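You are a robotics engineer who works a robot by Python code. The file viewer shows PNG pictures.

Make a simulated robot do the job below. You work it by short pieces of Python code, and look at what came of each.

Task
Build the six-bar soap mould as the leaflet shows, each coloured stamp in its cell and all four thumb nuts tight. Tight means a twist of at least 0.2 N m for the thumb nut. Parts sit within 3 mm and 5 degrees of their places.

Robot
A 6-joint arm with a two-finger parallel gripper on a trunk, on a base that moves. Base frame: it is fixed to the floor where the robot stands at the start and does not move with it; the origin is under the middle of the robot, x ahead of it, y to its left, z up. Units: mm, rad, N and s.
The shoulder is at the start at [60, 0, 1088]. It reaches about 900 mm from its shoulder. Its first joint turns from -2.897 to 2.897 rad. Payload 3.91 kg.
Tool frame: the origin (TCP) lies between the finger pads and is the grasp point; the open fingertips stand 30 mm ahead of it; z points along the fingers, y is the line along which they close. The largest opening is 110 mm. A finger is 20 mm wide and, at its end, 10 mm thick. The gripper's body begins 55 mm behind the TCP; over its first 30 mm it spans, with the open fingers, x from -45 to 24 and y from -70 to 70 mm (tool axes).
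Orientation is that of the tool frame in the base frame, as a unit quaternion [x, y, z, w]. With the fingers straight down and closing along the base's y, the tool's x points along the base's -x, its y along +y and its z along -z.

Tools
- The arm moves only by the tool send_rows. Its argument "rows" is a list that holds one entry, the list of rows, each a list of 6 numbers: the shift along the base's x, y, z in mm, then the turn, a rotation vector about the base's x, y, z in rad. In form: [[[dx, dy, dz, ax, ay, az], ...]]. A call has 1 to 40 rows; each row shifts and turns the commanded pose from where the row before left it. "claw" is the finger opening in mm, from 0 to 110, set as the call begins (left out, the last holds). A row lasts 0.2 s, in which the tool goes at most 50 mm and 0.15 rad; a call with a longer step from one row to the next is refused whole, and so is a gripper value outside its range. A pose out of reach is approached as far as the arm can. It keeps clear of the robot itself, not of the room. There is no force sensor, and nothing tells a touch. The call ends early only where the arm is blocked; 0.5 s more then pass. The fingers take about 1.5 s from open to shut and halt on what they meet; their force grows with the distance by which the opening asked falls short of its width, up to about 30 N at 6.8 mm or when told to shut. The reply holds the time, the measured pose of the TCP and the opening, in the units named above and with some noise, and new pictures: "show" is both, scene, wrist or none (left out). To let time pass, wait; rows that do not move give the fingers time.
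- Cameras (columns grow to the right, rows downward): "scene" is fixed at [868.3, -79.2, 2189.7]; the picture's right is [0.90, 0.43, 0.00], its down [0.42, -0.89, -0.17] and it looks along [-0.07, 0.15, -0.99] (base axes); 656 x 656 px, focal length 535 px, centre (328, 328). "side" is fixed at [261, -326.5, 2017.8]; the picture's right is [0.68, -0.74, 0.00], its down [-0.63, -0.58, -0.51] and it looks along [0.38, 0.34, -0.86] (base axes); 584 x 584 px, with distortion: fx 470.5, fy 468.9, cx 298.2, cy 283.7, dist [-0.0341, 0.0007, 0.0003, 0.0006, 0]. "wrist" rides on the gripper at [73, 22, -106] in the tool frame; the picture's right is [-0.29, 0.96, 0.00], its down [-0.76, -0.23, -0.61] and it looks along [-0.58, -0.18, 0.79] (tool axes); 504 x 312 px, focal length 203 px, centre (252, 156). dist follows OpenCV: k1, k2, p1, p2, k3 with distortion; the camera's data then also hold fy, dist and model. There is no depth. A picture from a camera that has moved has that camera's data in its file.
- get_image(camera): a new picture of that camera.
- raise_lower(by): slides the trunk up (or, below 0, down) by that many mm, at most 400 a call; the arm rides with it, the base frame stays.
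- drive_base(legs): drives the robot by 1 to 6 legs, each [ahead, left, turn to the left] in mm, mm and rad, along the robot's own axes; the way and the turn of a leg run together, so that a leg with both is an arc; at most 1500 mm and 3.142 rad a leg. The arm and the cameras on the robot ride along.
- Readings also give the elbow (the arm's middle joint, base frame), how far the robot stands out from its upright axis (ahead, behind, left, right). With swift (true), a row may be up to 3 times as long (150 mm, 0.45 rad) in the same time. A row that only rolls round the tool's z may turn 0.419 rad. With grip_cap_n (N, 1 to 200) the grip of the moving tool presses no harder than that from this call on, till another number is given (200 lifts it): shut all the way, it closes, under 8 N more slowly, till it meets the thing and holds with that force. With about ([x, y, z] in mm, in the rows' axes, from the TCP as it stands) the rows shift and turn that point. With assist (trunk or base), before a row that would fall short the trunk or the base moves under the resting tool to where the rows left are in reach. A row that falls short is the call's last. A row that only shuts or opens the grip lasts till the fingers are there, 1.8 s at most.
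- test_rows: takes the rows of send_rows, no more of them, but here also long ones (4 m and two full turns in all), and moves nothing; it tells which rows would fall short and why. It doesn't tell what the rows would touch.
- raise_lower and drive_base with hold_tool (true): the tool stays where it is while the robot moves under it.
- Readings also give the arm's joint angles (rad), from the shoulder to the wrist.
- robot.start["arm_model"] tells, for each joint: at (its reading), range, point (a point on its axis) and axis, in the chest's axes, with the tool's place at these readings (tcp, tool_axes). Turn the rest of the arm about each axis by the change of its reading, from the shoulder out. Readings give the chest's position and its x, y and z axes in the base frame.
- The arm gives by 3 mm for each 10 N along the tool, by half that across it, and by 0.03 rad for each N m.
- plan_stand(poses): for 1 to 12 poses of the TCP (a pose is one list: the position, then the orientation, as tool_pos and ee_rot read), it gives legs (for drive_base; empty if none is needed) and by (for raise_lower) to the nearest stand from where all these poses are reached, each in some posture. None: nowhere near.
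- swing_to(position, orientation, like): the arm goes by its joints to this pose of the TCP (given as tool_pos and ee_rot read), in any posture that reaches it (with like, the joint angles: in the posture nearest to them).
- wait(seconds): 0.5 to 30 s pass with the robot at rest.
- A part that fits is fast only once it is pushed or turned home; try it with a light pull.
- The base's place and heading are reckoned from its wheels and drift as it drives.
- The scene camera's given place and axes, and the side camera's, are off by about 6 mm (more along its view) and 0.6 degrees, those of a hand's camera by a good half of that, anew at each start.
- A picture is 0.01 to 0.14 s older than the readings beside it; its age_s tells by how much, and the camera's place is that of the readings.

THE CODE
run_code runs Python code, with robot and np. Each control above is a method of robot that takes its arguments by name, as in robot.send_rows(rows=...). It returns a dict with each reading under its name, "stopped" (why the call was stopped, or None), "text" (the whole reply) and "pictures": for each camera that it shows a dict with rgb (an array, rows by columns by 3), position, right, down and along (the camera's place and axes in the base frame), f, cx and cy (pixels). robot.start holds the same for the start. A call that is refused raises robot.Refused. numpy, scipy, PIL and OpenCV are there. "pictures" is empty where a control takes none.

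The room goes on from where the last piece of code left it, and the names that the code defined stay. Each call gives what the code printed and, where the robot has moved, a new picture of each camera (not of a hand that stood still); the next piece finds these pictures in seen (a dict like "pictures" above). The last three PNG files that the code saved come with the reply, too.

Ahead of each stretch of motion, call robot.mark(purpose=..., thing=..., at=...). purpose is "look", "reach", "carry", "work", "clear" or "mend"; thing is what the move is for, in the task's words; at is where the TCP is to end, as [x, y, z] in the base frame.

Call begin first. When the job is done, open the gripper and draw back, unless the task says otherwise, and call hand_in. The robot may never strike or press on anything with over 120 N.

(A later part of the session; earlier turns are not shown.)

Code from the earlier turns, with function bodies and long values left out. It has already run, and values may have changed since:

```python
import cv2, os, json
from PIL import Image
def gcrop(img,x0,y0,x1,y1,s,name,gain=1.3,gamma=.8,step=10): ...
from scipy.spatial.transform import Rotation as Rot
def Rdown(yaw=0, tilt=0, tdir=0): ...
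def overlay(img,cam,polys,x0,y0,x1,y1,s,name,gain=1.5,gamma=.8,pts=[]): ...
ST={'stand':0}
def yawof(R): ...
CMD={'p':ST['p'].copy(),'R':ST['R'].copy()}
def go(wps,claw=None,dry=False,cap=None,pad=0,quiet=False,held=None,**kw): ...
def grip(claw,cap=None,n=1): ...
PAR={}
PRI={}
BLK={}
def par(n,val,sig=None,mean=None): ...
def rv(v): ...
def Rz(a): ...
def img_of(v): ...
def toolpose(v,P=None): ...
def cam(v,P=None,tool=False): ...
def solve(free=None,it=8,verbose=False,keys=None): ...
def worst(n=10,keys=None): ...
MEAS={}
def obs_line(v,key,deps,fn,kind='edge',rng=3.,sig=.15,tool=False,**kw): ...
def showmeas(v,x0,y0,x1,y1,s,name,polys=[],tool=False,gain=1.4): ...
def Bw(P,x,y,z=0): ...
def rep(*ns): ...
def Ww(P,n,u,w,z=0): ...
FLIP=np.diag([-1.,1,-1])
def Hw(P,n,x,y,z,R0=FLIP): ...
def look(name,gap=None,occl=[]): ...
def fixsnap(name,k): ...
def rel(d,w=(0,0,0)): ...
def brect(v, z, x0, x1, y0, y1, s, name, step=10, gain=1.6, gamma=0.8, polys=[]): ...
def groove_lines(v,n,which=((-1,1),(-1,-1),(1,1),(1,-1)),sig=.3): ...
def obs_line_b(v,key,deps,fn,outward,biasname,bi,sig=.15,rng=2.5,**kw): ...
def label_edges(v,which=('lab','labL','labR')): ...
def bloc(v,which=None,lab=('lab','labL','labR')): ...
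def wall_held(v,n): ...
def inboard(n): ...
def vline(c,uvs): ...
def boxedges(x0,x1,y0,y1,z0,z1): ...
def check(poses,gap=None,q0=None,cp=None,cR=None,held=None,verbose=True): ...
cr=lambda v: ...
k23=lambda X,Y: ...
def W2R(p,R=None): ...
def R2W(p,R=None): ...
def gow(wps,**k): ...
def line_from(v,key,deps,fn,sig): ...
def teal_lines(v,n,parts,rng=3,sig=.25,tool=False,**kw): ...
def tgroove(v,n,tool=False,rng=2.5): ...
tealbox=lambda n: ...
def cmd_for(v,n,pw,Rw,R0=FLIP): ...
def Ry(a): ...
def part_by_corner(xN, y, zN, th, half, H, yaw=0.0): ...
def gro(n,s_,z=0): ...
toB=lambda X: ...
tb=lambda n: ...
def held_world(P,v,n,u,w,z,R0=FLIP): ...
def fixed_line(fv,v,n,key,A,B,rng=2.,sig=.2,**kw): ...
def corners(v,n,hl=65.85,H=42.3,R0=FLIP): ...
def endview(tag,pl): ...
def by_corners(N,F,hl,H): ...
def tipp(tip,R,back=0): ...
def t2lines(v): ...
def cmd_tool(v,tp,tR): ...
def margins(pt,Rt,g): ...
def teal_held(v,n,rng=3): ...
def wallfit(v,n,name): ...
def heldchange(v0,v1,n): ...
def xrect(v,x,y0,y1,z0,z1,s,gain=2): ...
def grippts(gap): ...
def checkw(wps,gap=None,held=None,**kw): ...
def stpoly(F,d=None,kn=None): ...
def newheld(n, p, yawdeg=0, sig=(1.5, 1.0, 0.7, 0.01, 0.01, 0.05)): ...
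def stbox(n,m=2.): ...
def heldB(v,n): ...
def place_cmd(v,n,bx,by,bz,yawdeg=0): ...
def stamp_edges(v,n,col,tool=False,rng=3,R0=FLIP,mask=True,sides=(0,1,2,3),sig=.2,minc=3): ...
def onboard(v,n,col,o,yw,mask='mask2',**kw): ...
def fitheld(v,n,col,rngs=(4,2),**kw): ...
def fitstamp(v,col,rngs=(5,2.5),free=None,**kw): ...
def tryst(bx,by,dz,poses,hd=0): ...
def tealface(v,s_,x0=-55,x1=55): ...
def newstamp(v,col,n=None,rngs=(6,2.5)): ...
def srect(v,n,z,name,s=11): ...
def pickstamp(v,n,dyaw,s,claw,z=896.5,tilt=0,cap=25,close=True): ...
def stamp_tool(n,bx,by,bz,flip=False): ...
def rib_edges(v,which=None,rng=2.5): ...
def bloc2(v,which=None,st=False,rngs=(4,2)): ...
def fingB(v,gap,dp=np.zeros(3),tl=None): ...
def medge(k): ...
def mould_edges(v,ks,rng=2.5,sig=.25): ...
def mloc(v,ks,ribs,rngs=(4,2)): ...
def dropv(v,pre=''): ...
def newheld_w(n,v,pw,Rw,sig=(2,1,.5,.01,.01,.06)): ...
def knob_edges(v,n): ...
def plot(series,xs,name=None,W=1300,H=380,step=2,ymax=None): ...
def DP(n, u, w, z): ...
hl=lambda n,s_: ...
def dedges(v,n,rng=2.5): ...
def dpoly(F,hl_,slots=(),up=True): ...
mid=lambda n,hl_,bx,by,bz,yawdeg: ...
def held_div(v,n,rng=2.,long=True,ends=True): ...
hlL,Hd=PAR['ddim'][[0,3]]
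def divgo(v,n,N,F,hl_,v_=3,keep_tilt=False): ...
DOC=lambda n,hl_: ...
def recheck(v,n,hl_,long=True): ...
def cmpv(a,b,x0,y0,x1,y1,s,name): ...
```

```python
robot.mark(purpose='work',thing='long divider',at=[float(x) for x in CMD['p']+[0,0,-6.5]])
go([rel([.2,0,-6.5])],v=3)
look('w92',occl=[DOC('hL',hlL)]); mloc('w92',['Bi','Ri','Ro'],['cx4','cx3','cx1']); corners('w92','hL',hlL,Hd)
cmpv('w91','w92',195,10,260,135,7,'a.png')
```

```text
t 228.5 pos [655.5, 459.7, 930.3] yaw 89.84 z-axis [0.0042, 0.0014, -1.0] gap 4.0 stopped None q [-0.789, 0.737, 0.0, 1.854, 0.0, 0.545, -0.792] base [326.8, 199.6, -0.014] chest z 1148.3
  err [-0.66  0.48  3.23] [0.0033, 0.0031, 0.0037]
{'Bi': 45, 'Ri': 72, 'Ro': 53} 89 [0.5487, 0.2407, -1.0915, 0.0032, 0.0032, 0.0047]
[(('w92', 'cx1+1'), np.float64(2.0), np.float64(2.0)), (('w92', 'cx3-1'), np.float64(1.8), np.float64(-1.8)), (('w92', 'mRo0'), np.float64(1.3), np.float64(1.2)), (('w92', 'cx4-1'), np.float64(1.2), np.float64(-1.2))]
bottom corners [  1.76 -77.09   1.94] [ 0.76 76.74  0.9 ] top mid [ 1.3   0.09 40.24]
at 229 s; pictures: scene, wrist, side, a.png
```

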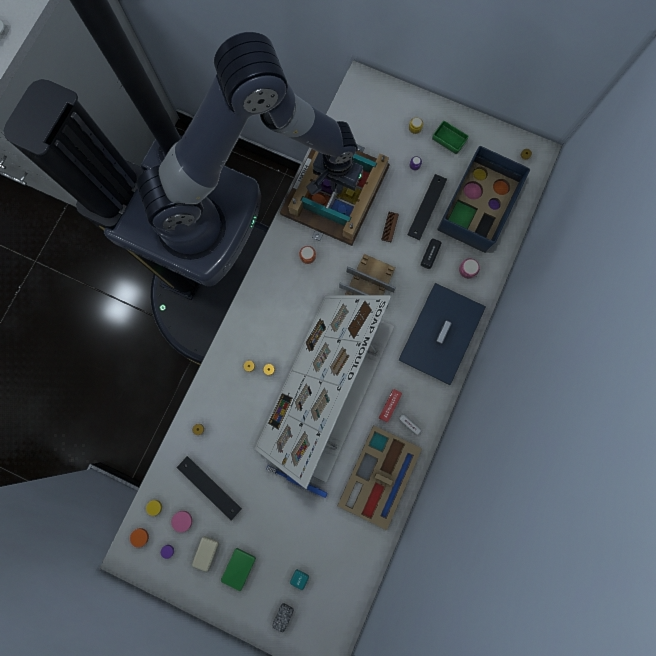

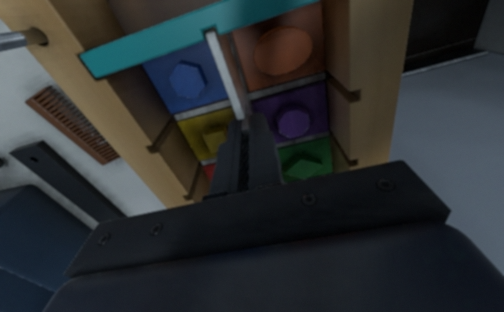

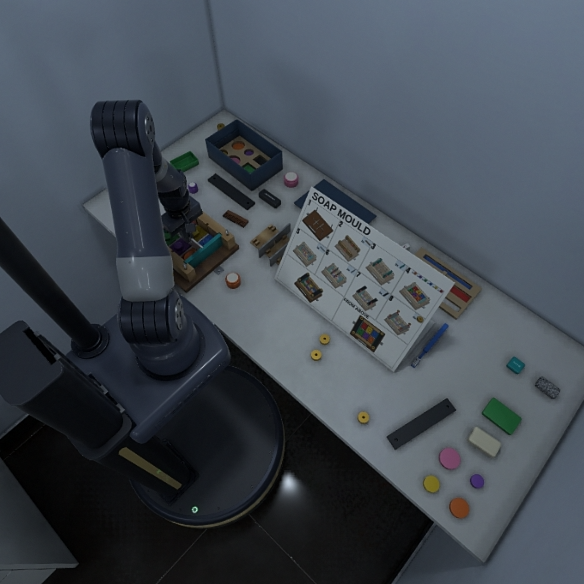

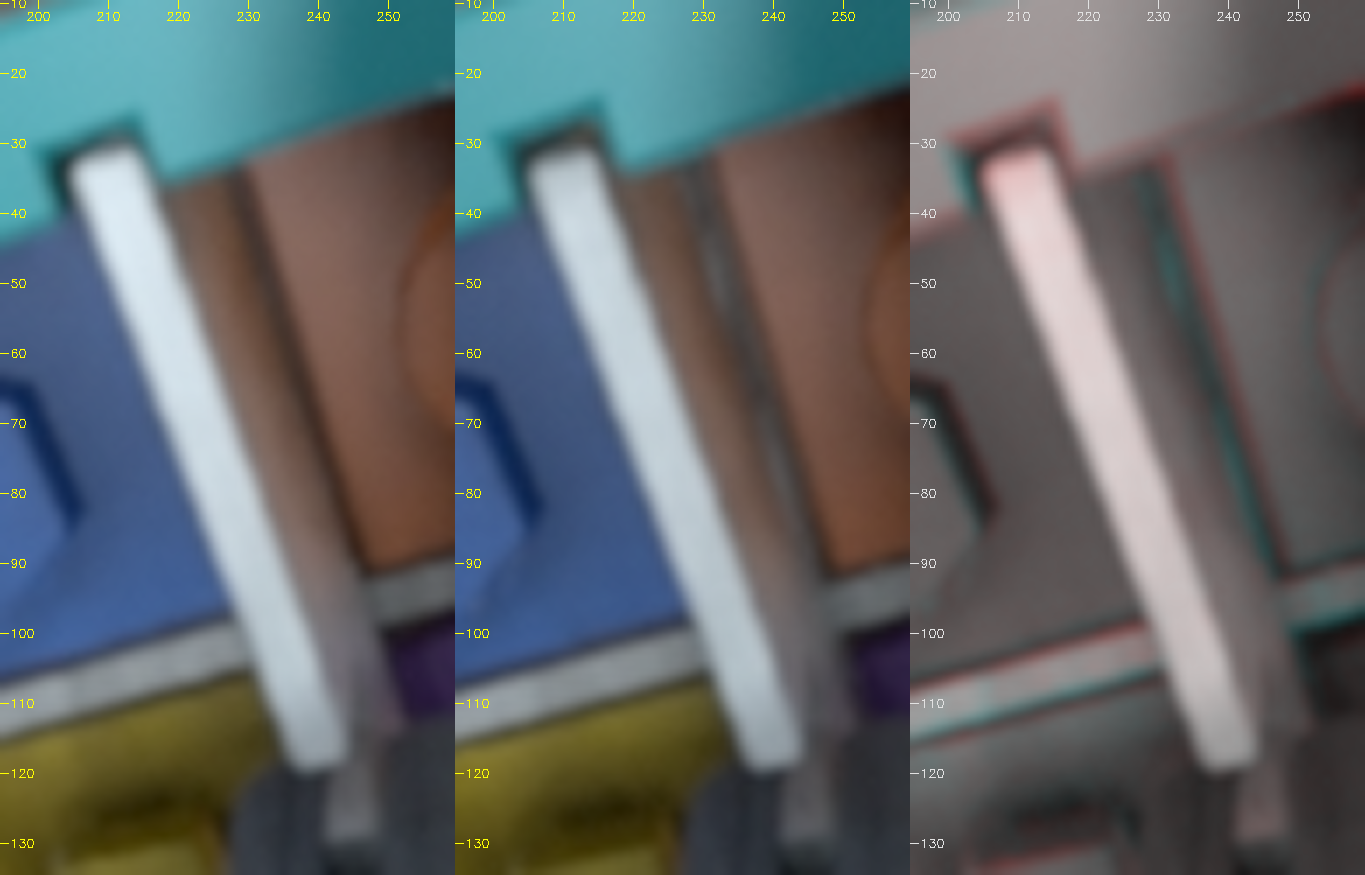

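```python
robot.mark(purpose='clear',thing='long divider',at=[float(x) for x in CMD['p']+[10,-10,75]])
go([rel([-.7,-.3,2.6])],v=4,quiet=True)
pw,Rw=R2W(CMD['p'],CMD['R'])
grip(16)
gow([(pw+[0,0,28],Rw),(pw+[22,-6,72],Rw)],v=30,blend=15)
look('w93'); mloc('w93',['Bi','Fi','Ri','Ro'],['cx4','cx3','cx1','cx2']); print(toB(cam('w93').p))
brect('w93',40.,-70,70,-85,80,6,'a.png',step=5,gain=1.8); brect('w93',1.,-70,70,-85,80,6,'b.png',step=5,gain=1.8)
```

```text
t 229.6 pos [655.7, 459.4, 929.6] yaw 89.84 z-axis [0.0028, -0.0, -1.0] gap 15.7 stopped None q [-0.791, 0.737, 0.0, 1.857, 0.0, 0.543, -0.792] base [326.8, 199.7, -0.014] chest z 1148.1
t 231.0 pos [676.9, 451.8, 1000.8] yaw 89.84 z-axis [0.0028, 0.0028, -1.0] gap 15.7 stopped None q [-0.735, 0.571, 0.0, 1.806, 0.002, 0.759, -0.848] base [326.8, 199.6, -0.014] chest z 1148.1
  err [-0.48 -0.82 -0.87] [0.0047, 0.0045, 0.0037]
{'Bi': 18, 'Fi': 48, 'Ri': 48, 'Ro': 36} 97 [-0.9126, -0.6911, -1.9641, 0.0016, 0.0011, 0.005]
[(('w93', 'mRo0'), np.float64(5.7), np.float64(5.7)), (('w93', 'cx3-1'), np.float64(2.5), np.float64(-2.5)), (('w93', 'cx4-1'), np.float64(2.2), np.float64(-2.2)), (('w93', 'cx1+1'), np.float64(2.0), np.float64(1.9))]
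[  0.55 -90.46 221.16]
at 231 s; pictures: scene, wrist, side, a.png, b.png
```

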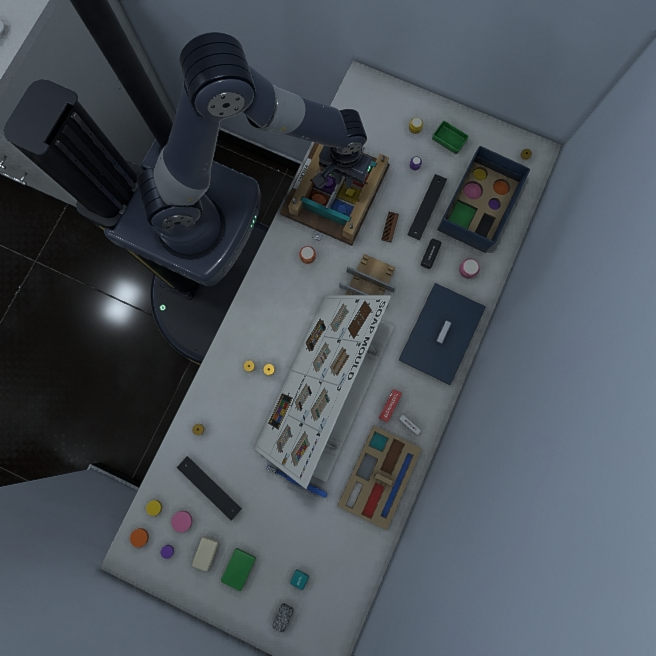

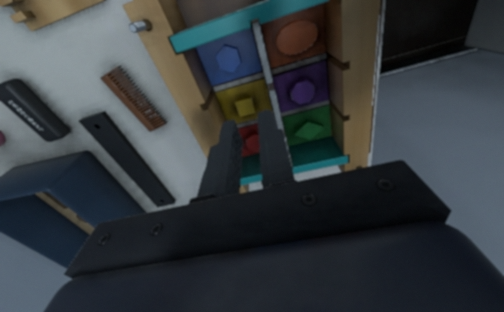

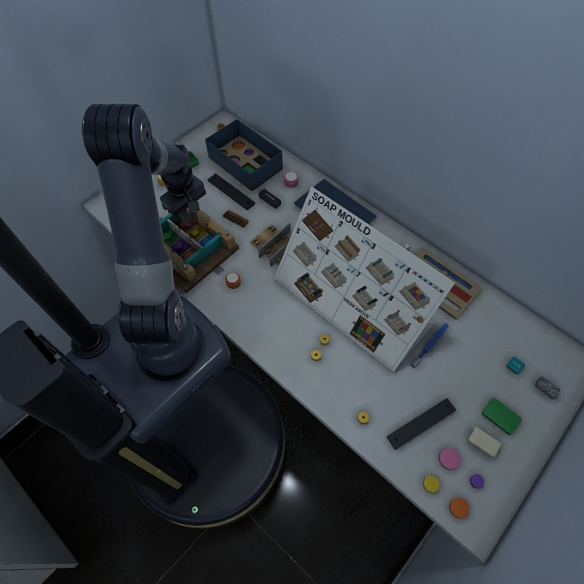

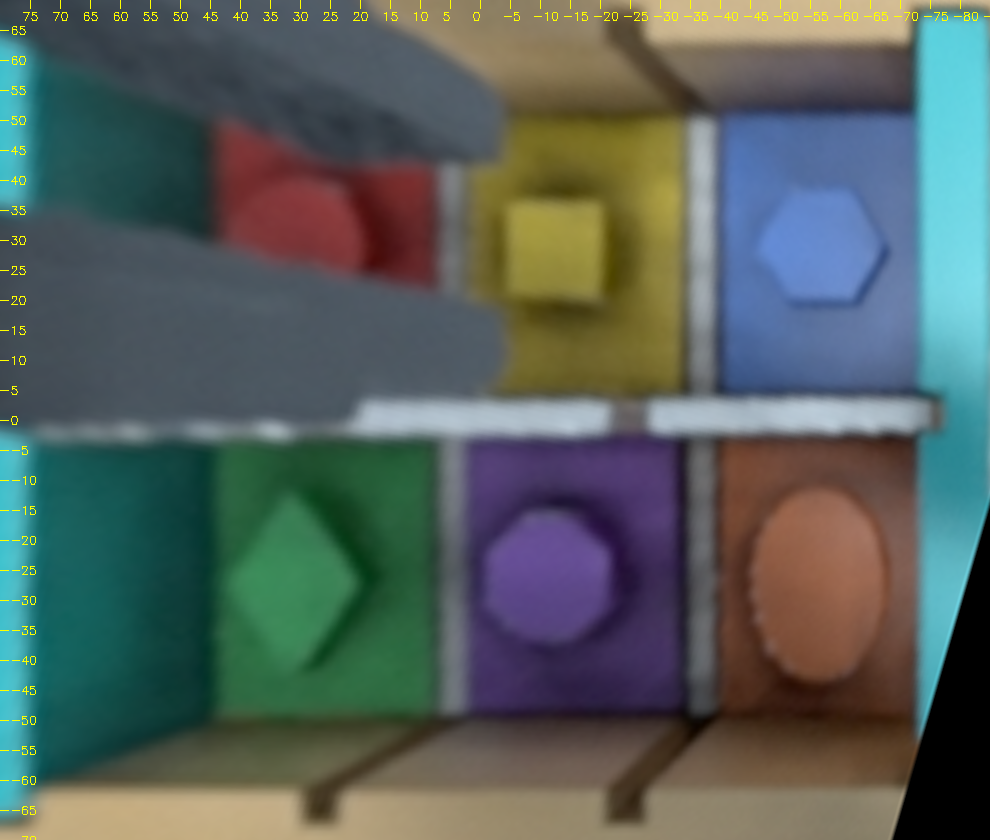

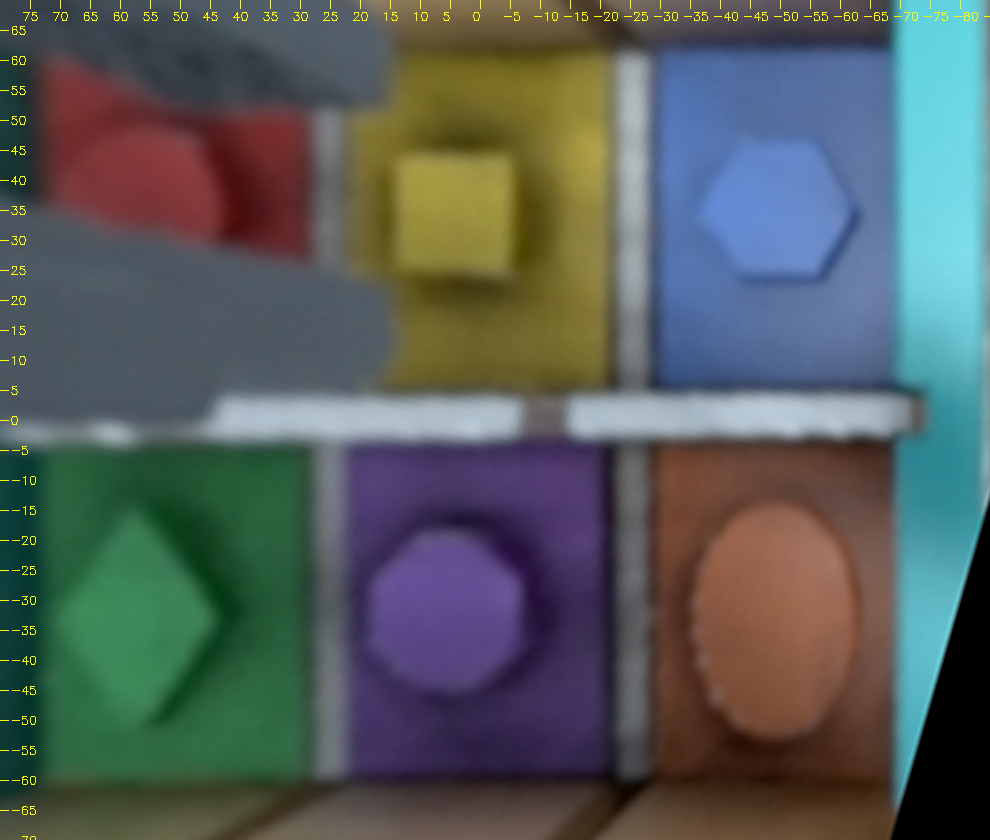

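```python
dropv('w93','mRo'); solve(free=['dv_w93'])
Hs=PAR['mo'][8]; rowsI=[]
for (x0,yc,vs) in((-72,25.5,('w64','w66','w78','w83','w88','w91')),(-72,-25.5,('w64','w66','w78','w83','w88','w91')),(54,25.5,('w48','w53','w78','w83','w88','w91')),(54,-25.5,('w48','w53','w78','w83','w88','w91'))):
    rowsI.append(np.hstack([brect(v,Hs,x0,x0+18,yc-9,yc+9,13,None,step=2,gain=1.8) for v in vs]))
Image.fromarray(np.vstack(rowsI)).save('b.png')
d=PAR['dC1']; yw=np.degrees(d[3]); g=Ww(PAR,'dC1',-17.5,0,-19+30.7)
wps=[([770,340,1012],Rdown(20)),(g+[-5,5,70],Rdown(yw)),(g+[0,0,33],Rdown(yw))]
m,qs=checkw(wps+[(g,Rdown(yw))],gap=18,blend=40)
```

```text
n 17 ikerr 0.0 arm-leaf 40 grip-leaf 25 back 289 left 351 zmin 882.6 
 q min [-0.73  0.57  0.    1.65 -0.01  0.63 -0.8 ] 
 q max [-0.21  0.86  0.    1.8   0.    0.82  0.22] end [-0.21  0.86  0.    1.65  0.    0.63  0.2 ]
at 231 s; pictures: b.png
```

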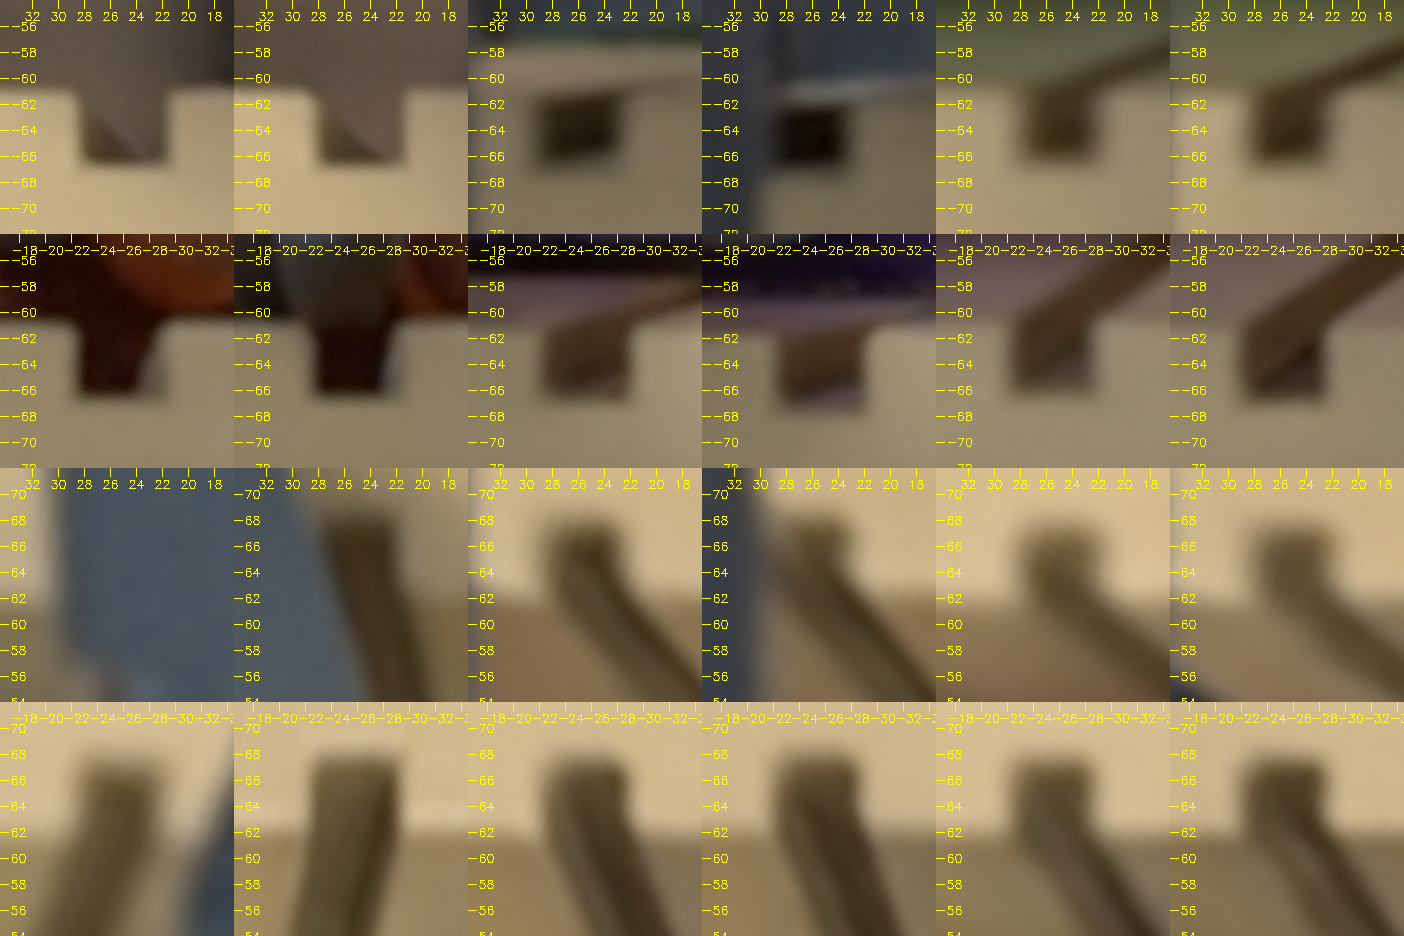

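```python
robot.mark(purpose='reach',thing='cross divider',at=[float(x) for x in W2R(g)])
gow(wps,claw=18,blend=40)
look('w94')
for r_ in(3.5,1.5): o=[dedges('w94',n,r_) for n in('dC1','dC2')]; solve(free=['dv_w94','dC1','dC2'])
print(o); rep('dv_w94','dC1','dC2'); worst(5,lambda k:k[0]=='w94'); pt,Rt=toolpose('w94'); print(Rt.T@(PAR['dC1'][:3]-pt),yawof(Rt))
showmeas('w94',40,0,330,220,4,'a.png',sum([dpoly(lambda u,w,z,n=n:Ww(PAR,n,u,w,z),PAR['ddim'][1]) for n in('dC1','dC2')],[])+[[[741,197,866],[889,200,1124]]])
```

```text
t 234.6 pos [810.2, 277.2, 946.2] yaw -0.12 z-axis [0.008, 0.002, -1.0] gap 17.9 stopped None q [-0.199, 0.777, 0.0, 1.667, 0.002, 0.689, 0.188] base [326.8, 199.6, -0.014] chest z 1148.5
  err [-0.76 -2.64 -0.08] [0.002, -0.008, 0.0046]
[[32, 12, 9, 0], [29, 29, 4, 5]]
dv_w94 [0.2191, -1.2508, 0.182, -0.0009, -0.0004, 0.0006] sd [0.209, 0.159, 0.363, 0.002, 0.002, 0.002]
dC1 [827.4461, 279.5026, 901.6788, 0.0064] sd [0.078, 0.146, 0.229, 0.002]
dC2 [827.8551, 234.45, 901.5291, 0.0031] sd [0.114, 0.263, 0.33, 0.002]
[(('w94', 'dC1br'), np.float64(1.2), np.float64(0.2)), (('w94', 'dC1tr0'), np.float64(1.2), np.float64(-1.1)), (('w94', 'dC2br'), np.float64(1.1), np.float64(-0.2)), (('w94', 'dC1tl0'), np.float64(0.7), np.float64(0.6)), (('w94', 'dC2en'), np.float64(0.6), np.float64(-0.0))]
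[-17.2    1.65  44.66] 0.6076873143108634
at 235 s; pictures: scene, wrist, side, a.png
```

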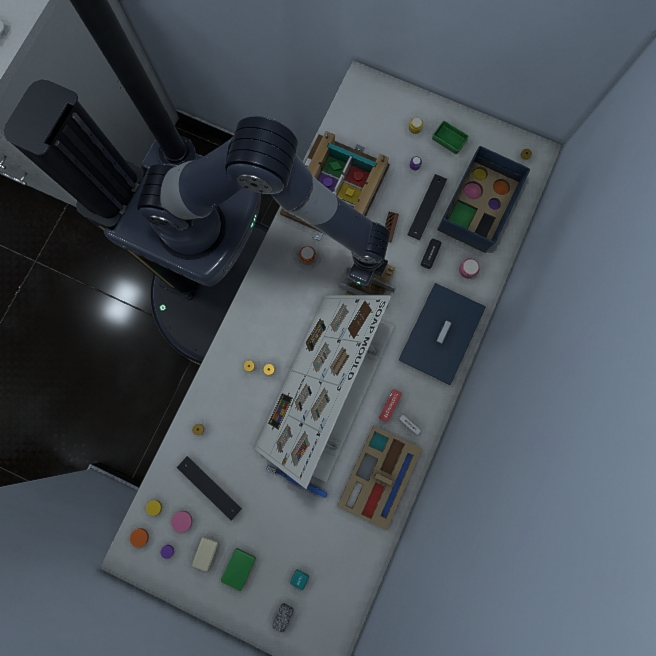

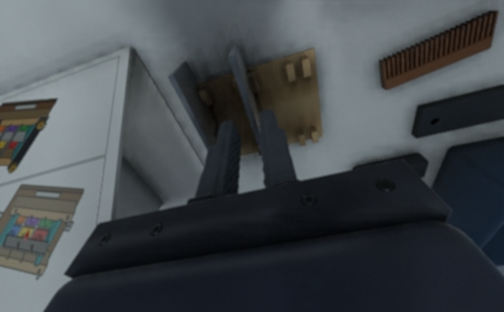

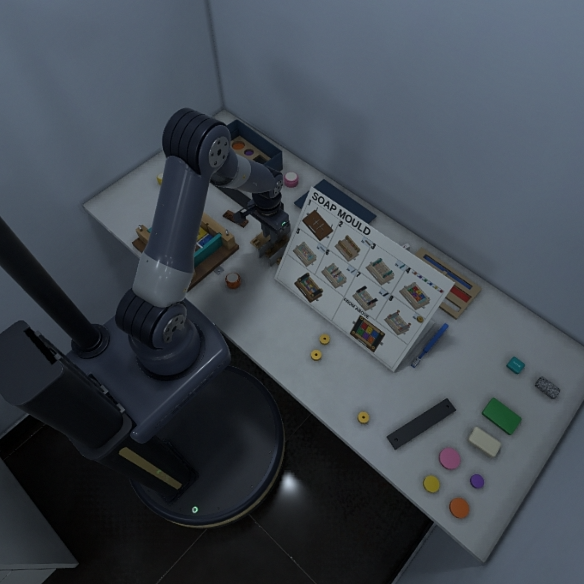

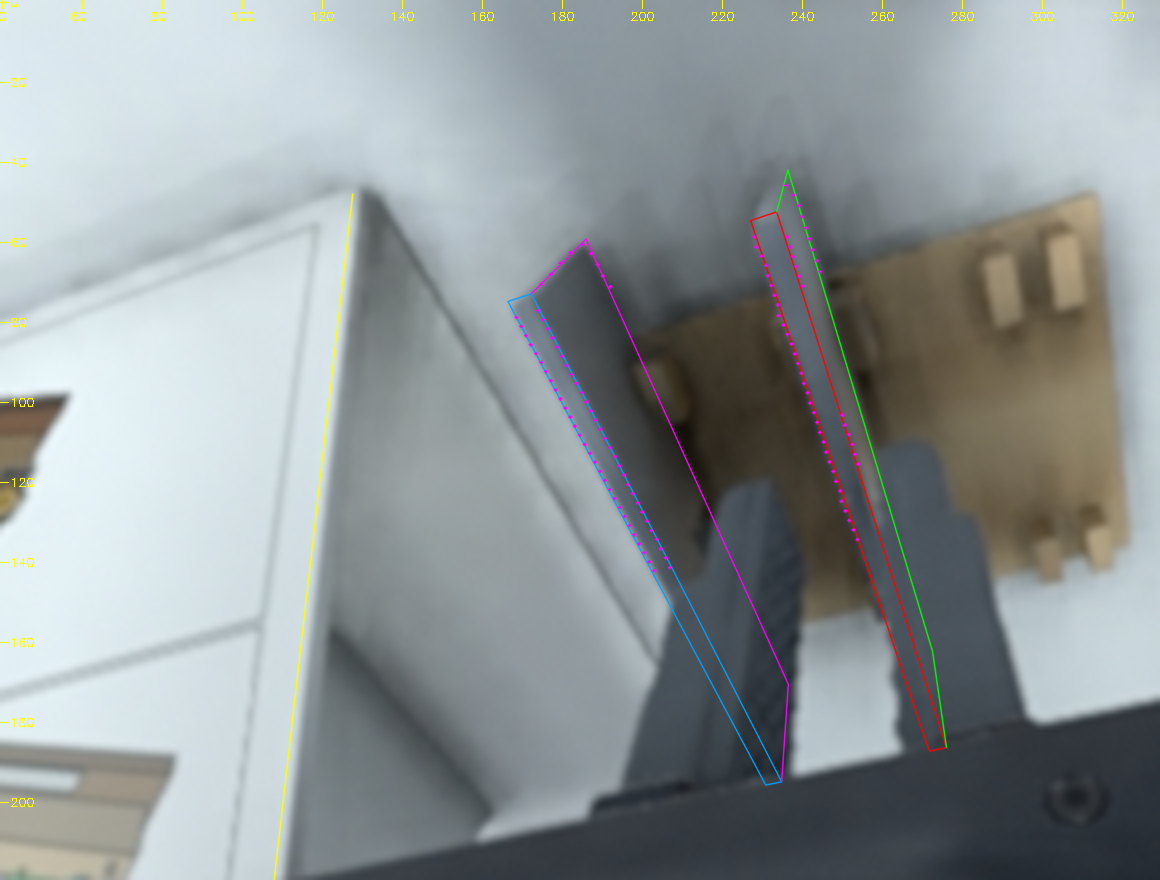

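```python
d=PAR['dC1']; g=Ww(PAR,'dC1',-17.5,0,-19+30.7); p,R=cmd_tool('w94',g,Rdown(np.degrees(d[3]))); print(p,yawof(R),R[:,2],g)
p[1]-=.5
go([(p+[0,0,20],R),(p,R)],v=20,blend=8)
grip(0,cap=200)
look('w95'); hlC=PAR['ddim'][1]
pt,Rt=toolpose('w95'); print(Rt.T@(d[:3]-pt),np.degrees(Rot.from_matrix(Rt.T@Rz(d[3])@FLIP.T).as_rotvec()))
newheld_w('hC','w95',d[:3],Rz(d[3]),sig=(1.5,.3,.7,.003,.005,.003)); 
for i,val in((1,.2),(3,-.001),(5,.001)): PAR['hC'][i]=PRI['hC'][0][i]=val
tp,tR=mid('hC',0,.65,25.5,0,0); hp,_=mid('hC',0,.65,25.5,42+6.5,0); print(tp,hp,yawof(tR),tR[:,2])
pw,Rw=R2W(CMD['p'],CMD['R']); Rh=rv([-.004,0,0])@tR
wps=[(pw+[0,0,45],Rw),(pw+[-15,15,105],Rw),(hp+[15,-20,45],Rh),(hp+[0,0,25],Rh),(hp,Rh)]
HB=np.array([Hw(PAR,'hC',u,0,z) for u in np.linspace(-66,66,9) for z in(0,-38)])
m,qs=checkw(wps,gap=5,blend=40,held=HB)
if m[:,1:3].min()>20 and 2<ST['gap']<6:
    robot.mark(purpose='carry',thing='cross divider',at=[float(x) for x in W2R(tp)])
    gow(wps,blend=40)
    look('w96',occl=[DOC('hC',hlC)]); mloc('w96',['Fi','Ri','Ro','Li','Lo'],[])
    for r_ in(3,1.5): o=held_div('w96','hC',r_,False); solve(free=['hC'])
    print(o); rep('hC'); corners('w96','hC',hlC,Hd)
    showmeas('w96',60,0,440,220,4,'a.png',[[Bw(PAR,-60,s_*25.5),Bw(PAR,60,s_*25.5)] for s_ in(1,-1)]+dpoly(lambda u,w,z:held_world(PAR,'w96','hC',u,w,z),hlC))
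```

```text
[811.07 281.59 913.48] -0.6164341253580967 [-0.01 -0.   -1.  ] [809.95 279.39 913.38]
t 235.5 pos [810.3, 280.2, 912.4] yaw -0.69 z-axis [-0.006, 0.004, -1.0] gap 17.9 stopped None q [-0.204, 0.86, 0.0, 1.653, 0.012, 0.63, 0.194] base [326.8, 199.6, -0.014] chest z 1148.5
  err [-0.77 -0.89 -1.08] [0.0046, -0.003, -0.0013]
t 236.3 pos [810.0, 280.1, 912.7] yaw -0.69 z-axis [-0.008, 0.002, -1.0] gap 3.8 stopped None q [-0.204, 0.859, 0.0, 1.653, 0.009, 0.634, 0.195] base [326.8, 199.6, -0.014] chest z 1148.5
[-19.3   -1.    10.04] [ 0.31 -0.41 -0.12]
hC [-19.3   -1.    10.04] [ 0.31 -0.41 -0.12]
[631.58 493.2  928.09] [631.58 493.2  976.59] 0.5781296610406069 [-0.01 -0.   -1.  ]
n 13 ikerr 0.0 arm-leaf 42 grip-leaf 27 back 249 left 294 zmin 879.0 
 q min [-0.89  0.53  0.    1.64  0.    0.67  0.2 ] 
 q max [-0.21  0.83  0.    1.8   0.    0.86  0.88] end [-0.89  0.65  0.    1.79  0.    0.71  0.88]
t 239.4 pos [634.0, 495.2, 974.9] yaw -0.23 z-axis [-0.004, -0.002, -1.0] gap 3.8 stopped None q [-0.892, 0.635, 0.0, 1.805, 0.003, 0.703, 0.88] base [326.8, 199.6, -0.014] chest z 1147.0
  err [-1.6  -0.97 -1.69] [0.003, -0.0032, -0.0]
{'Fi': 53, 'Ri': 40, 'Ro': 47, 'Li': 44, 'Lo': 51} 0 [0.7876, -1.8012, -1.9713, -0.001, -0.0006, 0.0059]
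[(('w96', 'mFi1'), np.float64(0.7), np.float64(-0.6)), (('w96', 'mRo1'), np.float64(0.7), np.float64(-0.1)), (('w96', 'mRi0'), np.float64(0.5), np.float64(0.5)), (('w96', 'mLi1'), np.float64(0.5), np.float64(0.4))]
[13, 0, 17, 0, 0]
hC [-19.2843, 0.0147, 9.4354, -0.0041, -0.0056, 0.0001] sd [1.5, 0.172, 0.622, 0.002, 0.005, 0.003]
bottom corners [-65.84  22.2   46.74] [65.91 22.96 46.95] top mid [-0.03 22.41 85.66]
at 239 s; pictures: scene, wrist, side, a.png
```

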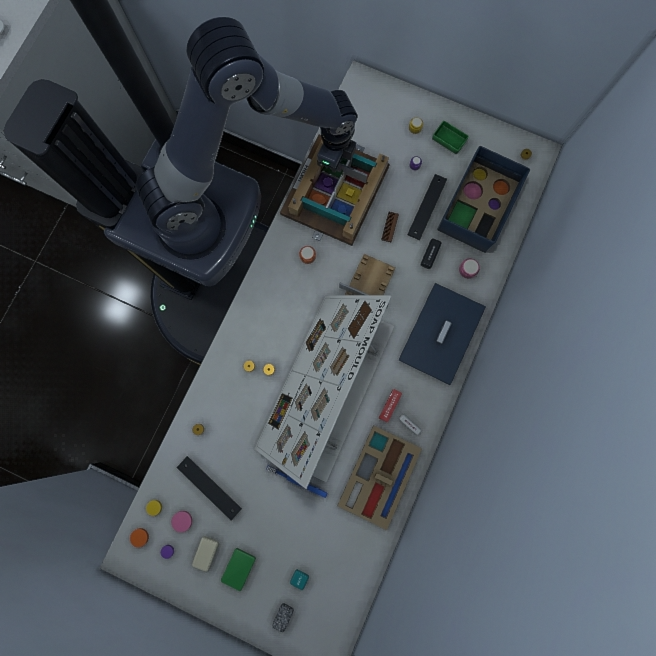

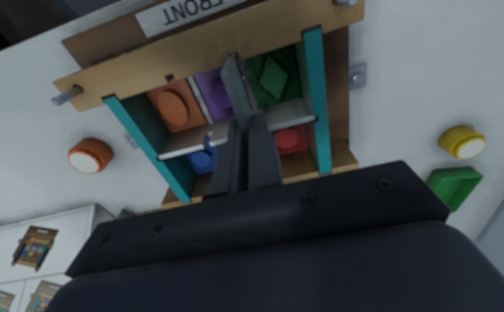

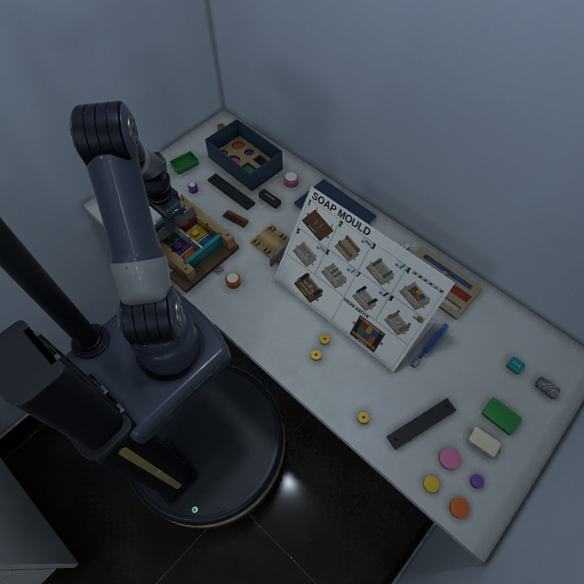

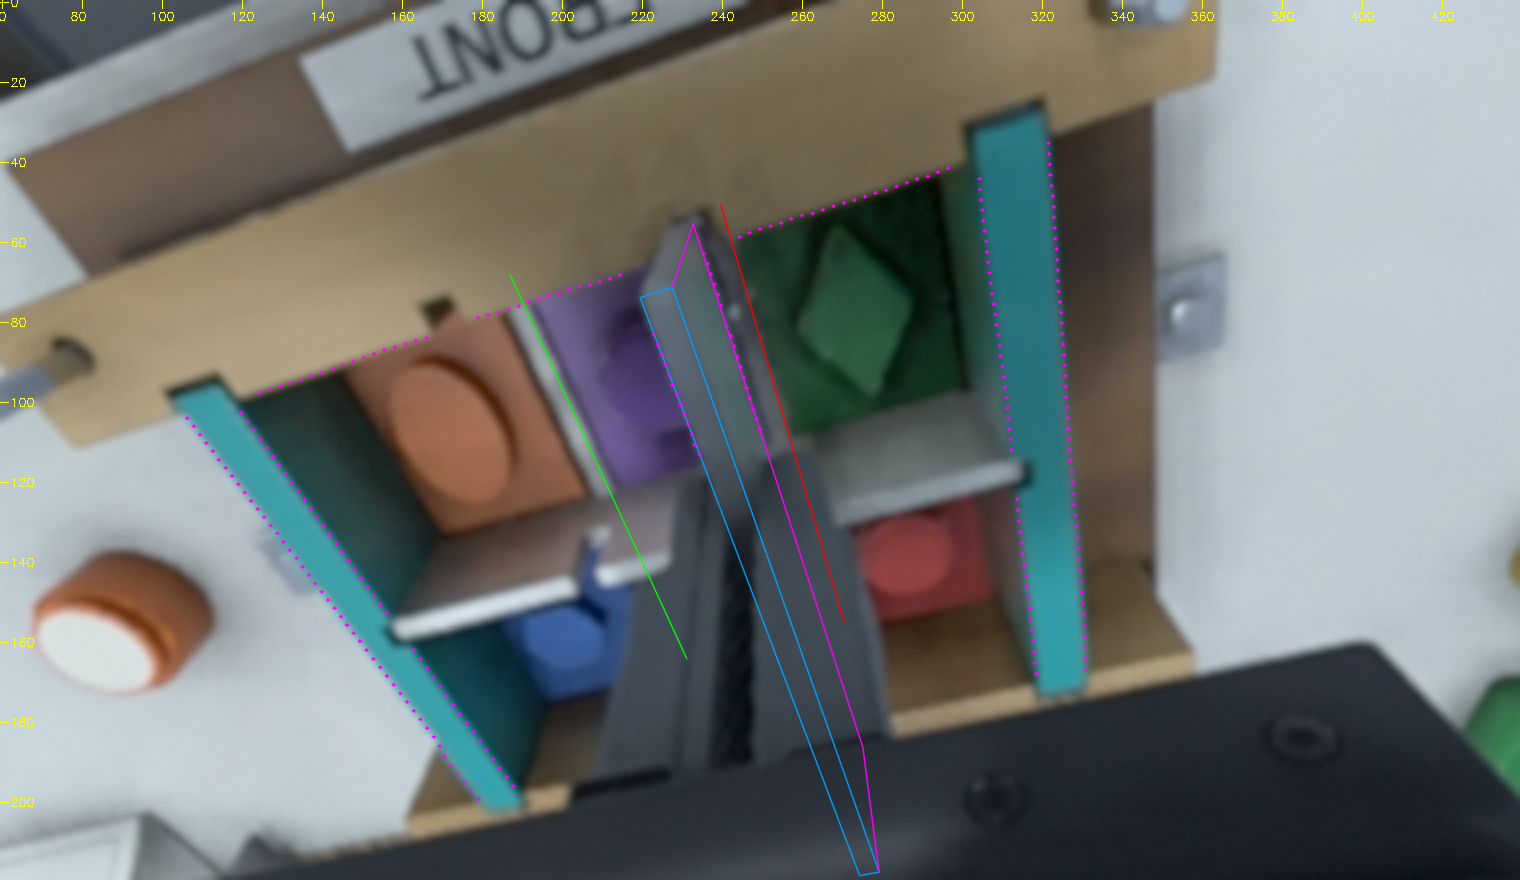

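```python
mloc('w96',['Fi','Ri','Ro','Li','Lo'],['cx3'])
def held_end(v,n,hl_i,rng=3):
    F=lambda P,w,z:Hw(P,n,-P['ddim'][hl_i],w*P['ddim'][2],-z*P['ddim'][3]); kw=dict(tool=True,mask='mask2',minc=2,step=1.2)
    return [obs_line(v,n+'el',[n,'ddim'],lambda P:(F(P,-1,.12),F(P,-1,.85)),'edge',rng,.3,**kw),obs_line(v,n+'eb',[n,'ddim'],lambda P:(F(P,-.6,1),F(P,.6,1)),'edge',rng,.4,**kw)]
for r_ in(3,1.5):
    o=[held_div('w95','hC',r_,False),held_end('w95','hC',1,r_),held_end('w96','hC',1,r_)]; solve(free=['hC'])
print(o); rep('hC'); corners('w96','hC',hlC,Hd); worst(8,lambda k:k[0] in('w95','w96'))
P_=dpoly(lambda u,w,z:Hw(PAR,'hC',u,w,z),hlC)
showmeas('w95',205,40,265,120,10,'a.png',P_,tool=True,gain=2); A=np.array(Image.open('a.png')); showmeas('w96',205,40,265,120,10,'a.png',P_,tool=True,gain=2); B=np.array(Image.open('a.png'))
Image.fromarray(np.hstack([A,B,gcrop(img_of('w96'),205,40,265,120,10,None,gain=2)])).save('a.png')
brect('w96',42.,-75,10,-40,40,11,'b.png',step=5,gain=1.8)
```

```text
{'Fi': 54, 'Ri': 40, 'Ro': 46, 'Li': 44, 'Lo': 51} 36 [0.749, -1.735, -2.1589, 0.002, -0.0032, 0.0038]
[(('w96', 'cx3+1'), np.float64(3.6), np.float64(3.6)), (('w96', 'cx3-1'), np.float64(1.5), np.float64(1.5)), (('w96', 'mRo0'), np.float64(1.2), np.float64(-1.2)), (('w96', 'mRo1'), np.float64(1.0), np.float64(-0.7))]
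[[14, 11, 20, 9, 3], [10, 2], [10, 3]]
hC [-18.7257, 0.0122, 9.2475, 0.0016, -0.0069, 0.0025] sd [0.135, 0.157, 0.589, 0.002, 0.003, 0.002]
bottom corners [-66.26  22.44  46.53] [65.49 22.61 47.27] top mid [-0.6  22.46 85.72]
[(('w96', 'cx3+1'), np.float64(3.6), np.float64(3.6)), (('w95', 'hCtr'), np.float64(1.7), np.float64(-1.7)), (('w95', 'hCen'), np.float64(1.7), np.float64(-1.7)), (('w96', 'cx3-1'), np.float64(1.5), np.float64(1.5)), (('w96', 'mRo0'), np.float64(1.2), np.float64(-1.2)), (('w95', 'hCbr'), np.float64(1.1), np.float64(0.7)), (('w96', 'mRo1'), np.float64(1.0), np.float64(-0.7)), (('w95', 'hCet'), np.float64(0.9), np.float64(-0.0))]
at 239 s; pictures: a.png, b.png
```

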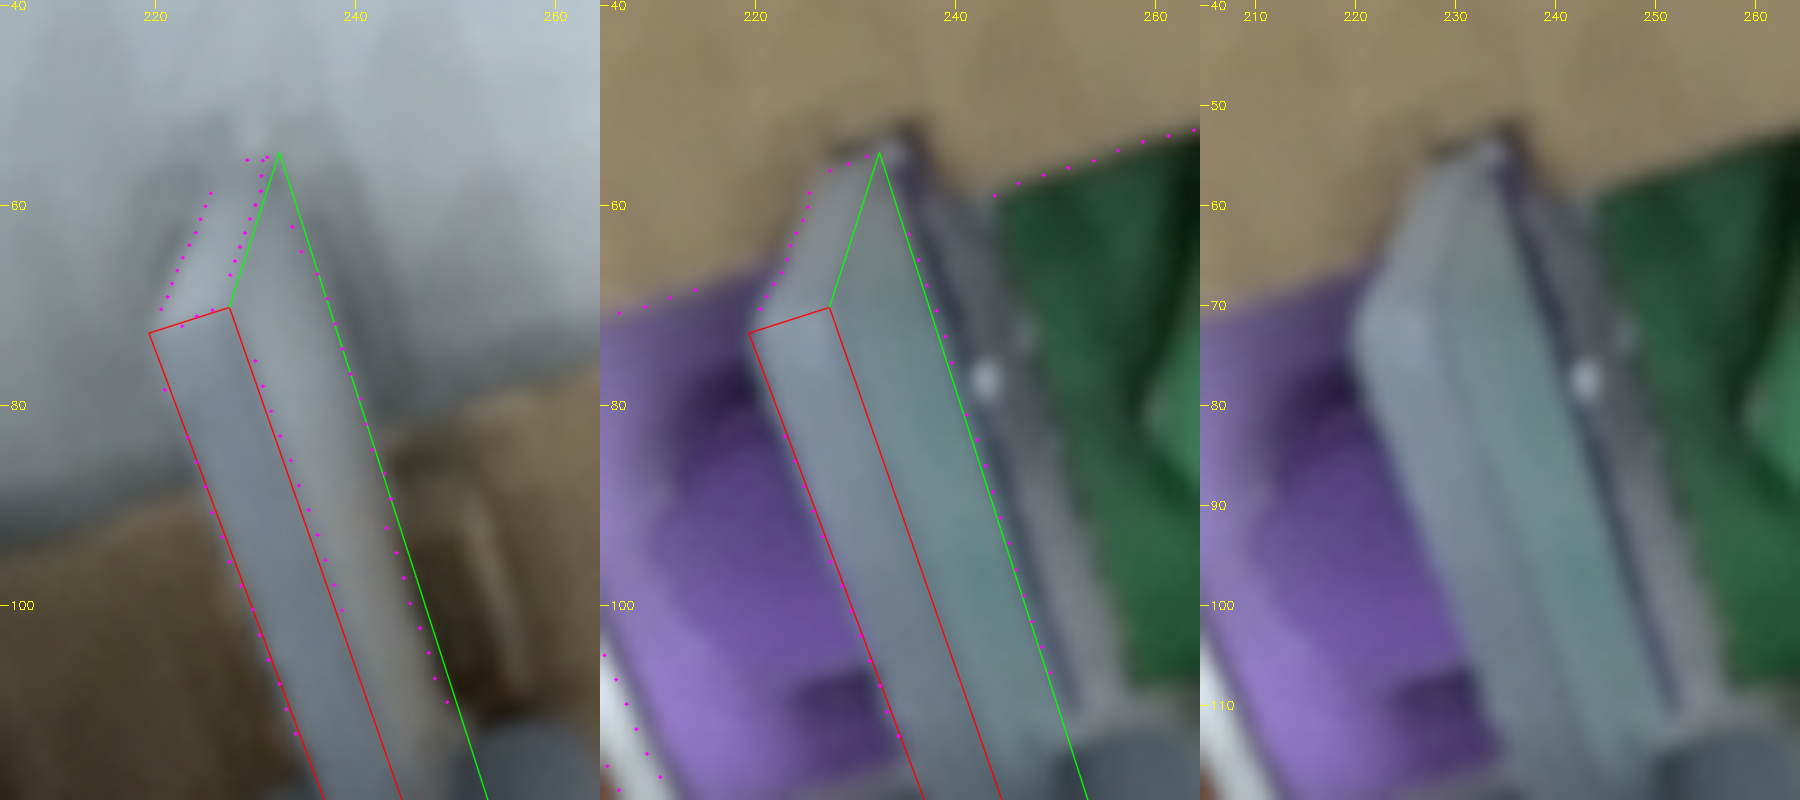

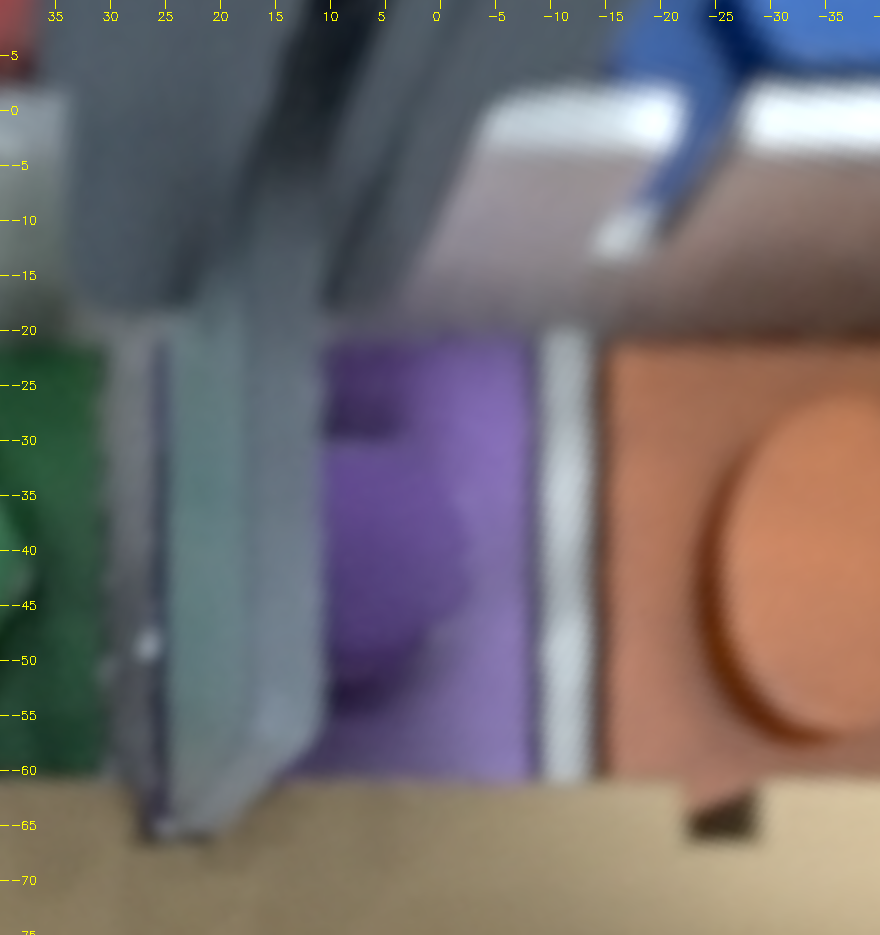

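```python
dropv('w96','cx3'); solve(free=['dv_w96']); corners('w96','hC',hlC,Hd)
p,R=divgo('w96','hC',[.6-hlC,25.15,46.3],[.6+hlC,25.2,46.3],hlC)
go([(p,R)],v=3)
look('w97',occl=[DOC('hC',hlC)]); mloc('w97',['Fi','Ri','Ro','Li','Lo'],[]); corners('w97','hC',hlC,Hd)
brect('w97',42.,-75,10,-40,40,11,'b.png',step=5,gain=1.8)
```

```text
bottom corners [-66.36  22.14  46.84] [65.39 22.57 47.23] top mid [-0.6  22.4  85.85]
to go [ 1.17  2.78 -0.74] rot [0.0013, 0.0029, -0.0029]
t 240.0 pos [636.0, 499.1, 976.4] yaw -0.23 z-axis [-0.004, -0.002, -1.0] gap 3.8 stopped None q [-0.892, 0.642, 0.0, 1.792, 0.003, 0.707, 0.881] base [326.8, 199.7, -0.014] chest z 1147.0
  err [-0.84  0.13  0.49] [0.0016, -0.0061, 0.0029]
{'Fi': 56, 'Ri': 42, 'Ro': 47, 'Li': 43, 'Lo': 53} 0 [0.538, -1.6322, -2.3992, -0.0003, -0.0001, 0.0039]
[(('w97', 'mFi1'), np.float64(0.7), np.float64(-0.6)), (('w97', 'mRo1'), np.float64(0.7), np.float64(-0.1)), (('w97', 'mFi0'), np.float64(0.6), np.float64(0.4)), (('w97', 'mLi0'), np.float64(0.6), np.float64(-0.2))]
bottom corners [-64.14  25.15  46.36] [67.61 25.67 46.88] top mid [ 1.58 25.58 85.44]
at 240 s; pictures: scene, wrist, side, b.png
```

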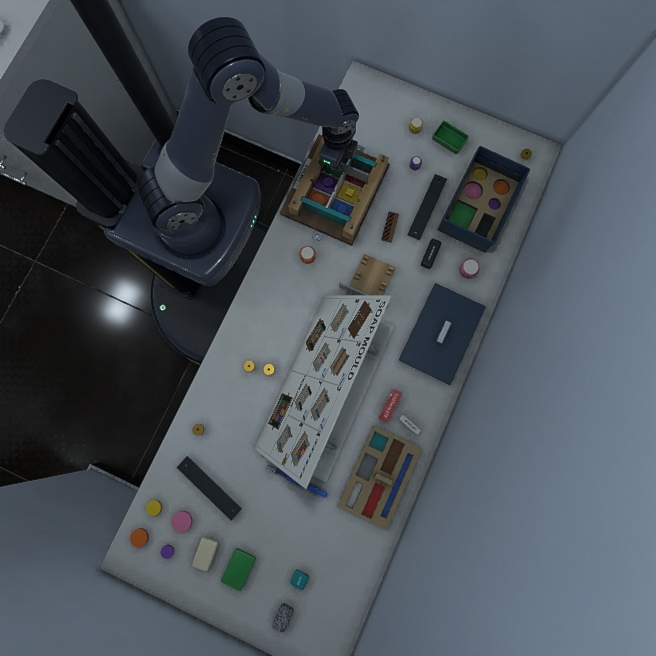

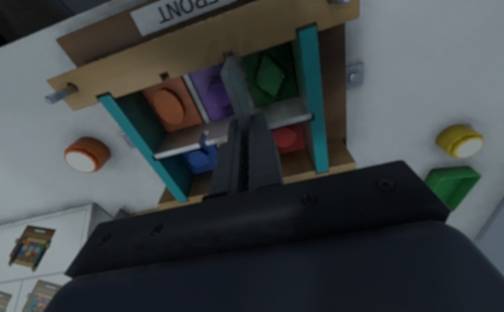

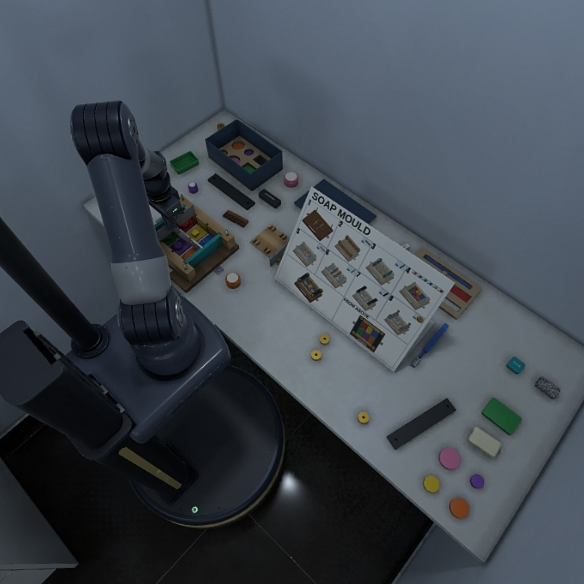

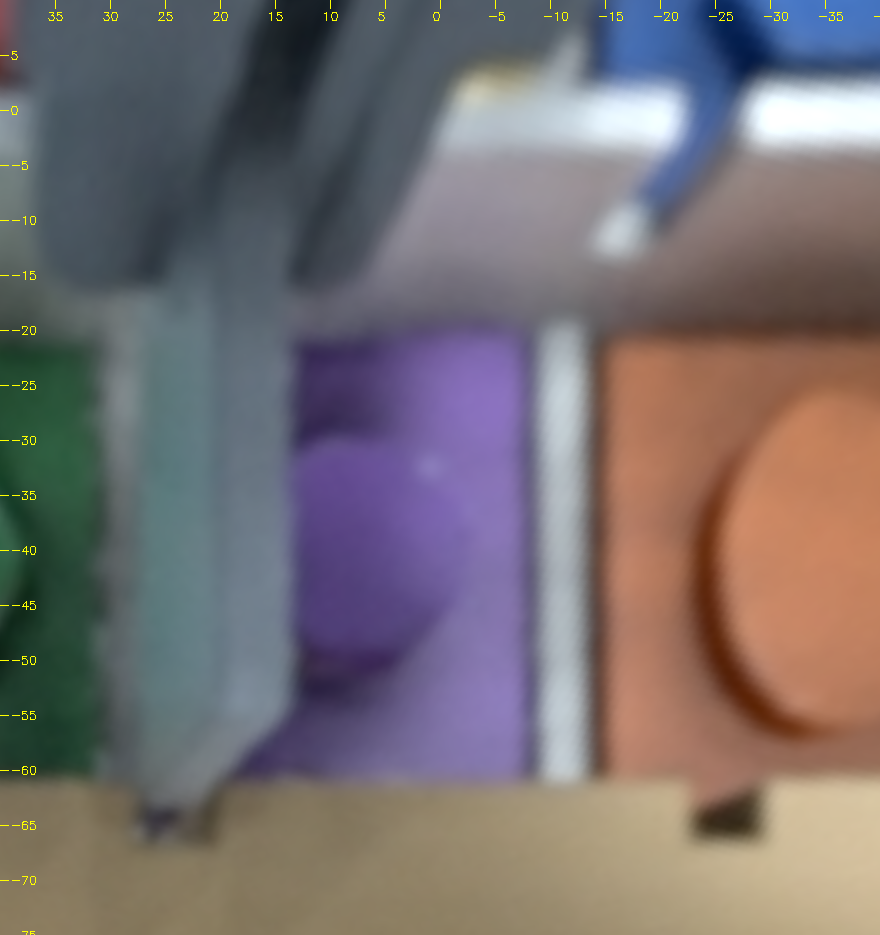

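```python
go([rel([-1.25,-.5,-1.5],[0,.002,-.002])],v=3)
look('w98',occl=[DOC('hC',hlC)]); mloc('w98',['Fi','Ri','Ro','Li','Lo'],[]); corners('w98','hC',hlC,Hd)
brect('w98',42.,-75,10,-40,40,11,'b.png',step=5,gain=1.8)
```

```text
t 240.5 pos [635.6, 499.9, 976.5] yaw -0.23 z-axis [-0.004, -0.002, -1.0] gap 3.8 stopped None q [-0.895, 0.644, 0.0, 1.792, 0.003, 0.705, 0.883] base [326.8, 199.7, -0.014] chest z 1147.0
  err [0.01 1.43 2.09] [0.0016, -0.0081, 0.0049]
{'Fi': 52, 'Ri': 40, 'Ro': 47, 'Li': 22, 'Lo': 30} 0 [0.2555, -2.5775, -2.7549, -0.0011, 0.0013, 0.0049]
[(('w98', 'mFi1'), np.float64(0.8), np.float64(-0.6)), (('w98', 'mLi0'), np.float64(0.7), np.float64(-0.7)), (('w98', 'mRo1'), np.float64(0.7), np.float64(0.0)), (('w98', 'mFi2'), np.float64(0.5), np.float64(0.3))]
bottom corners [-64.82  25.89  45.68] [66.93 26.21 46.14] top mid [ 0.92 26.24 84.73]
at 241 s; pictures: scene, wrist, side, b.png
```

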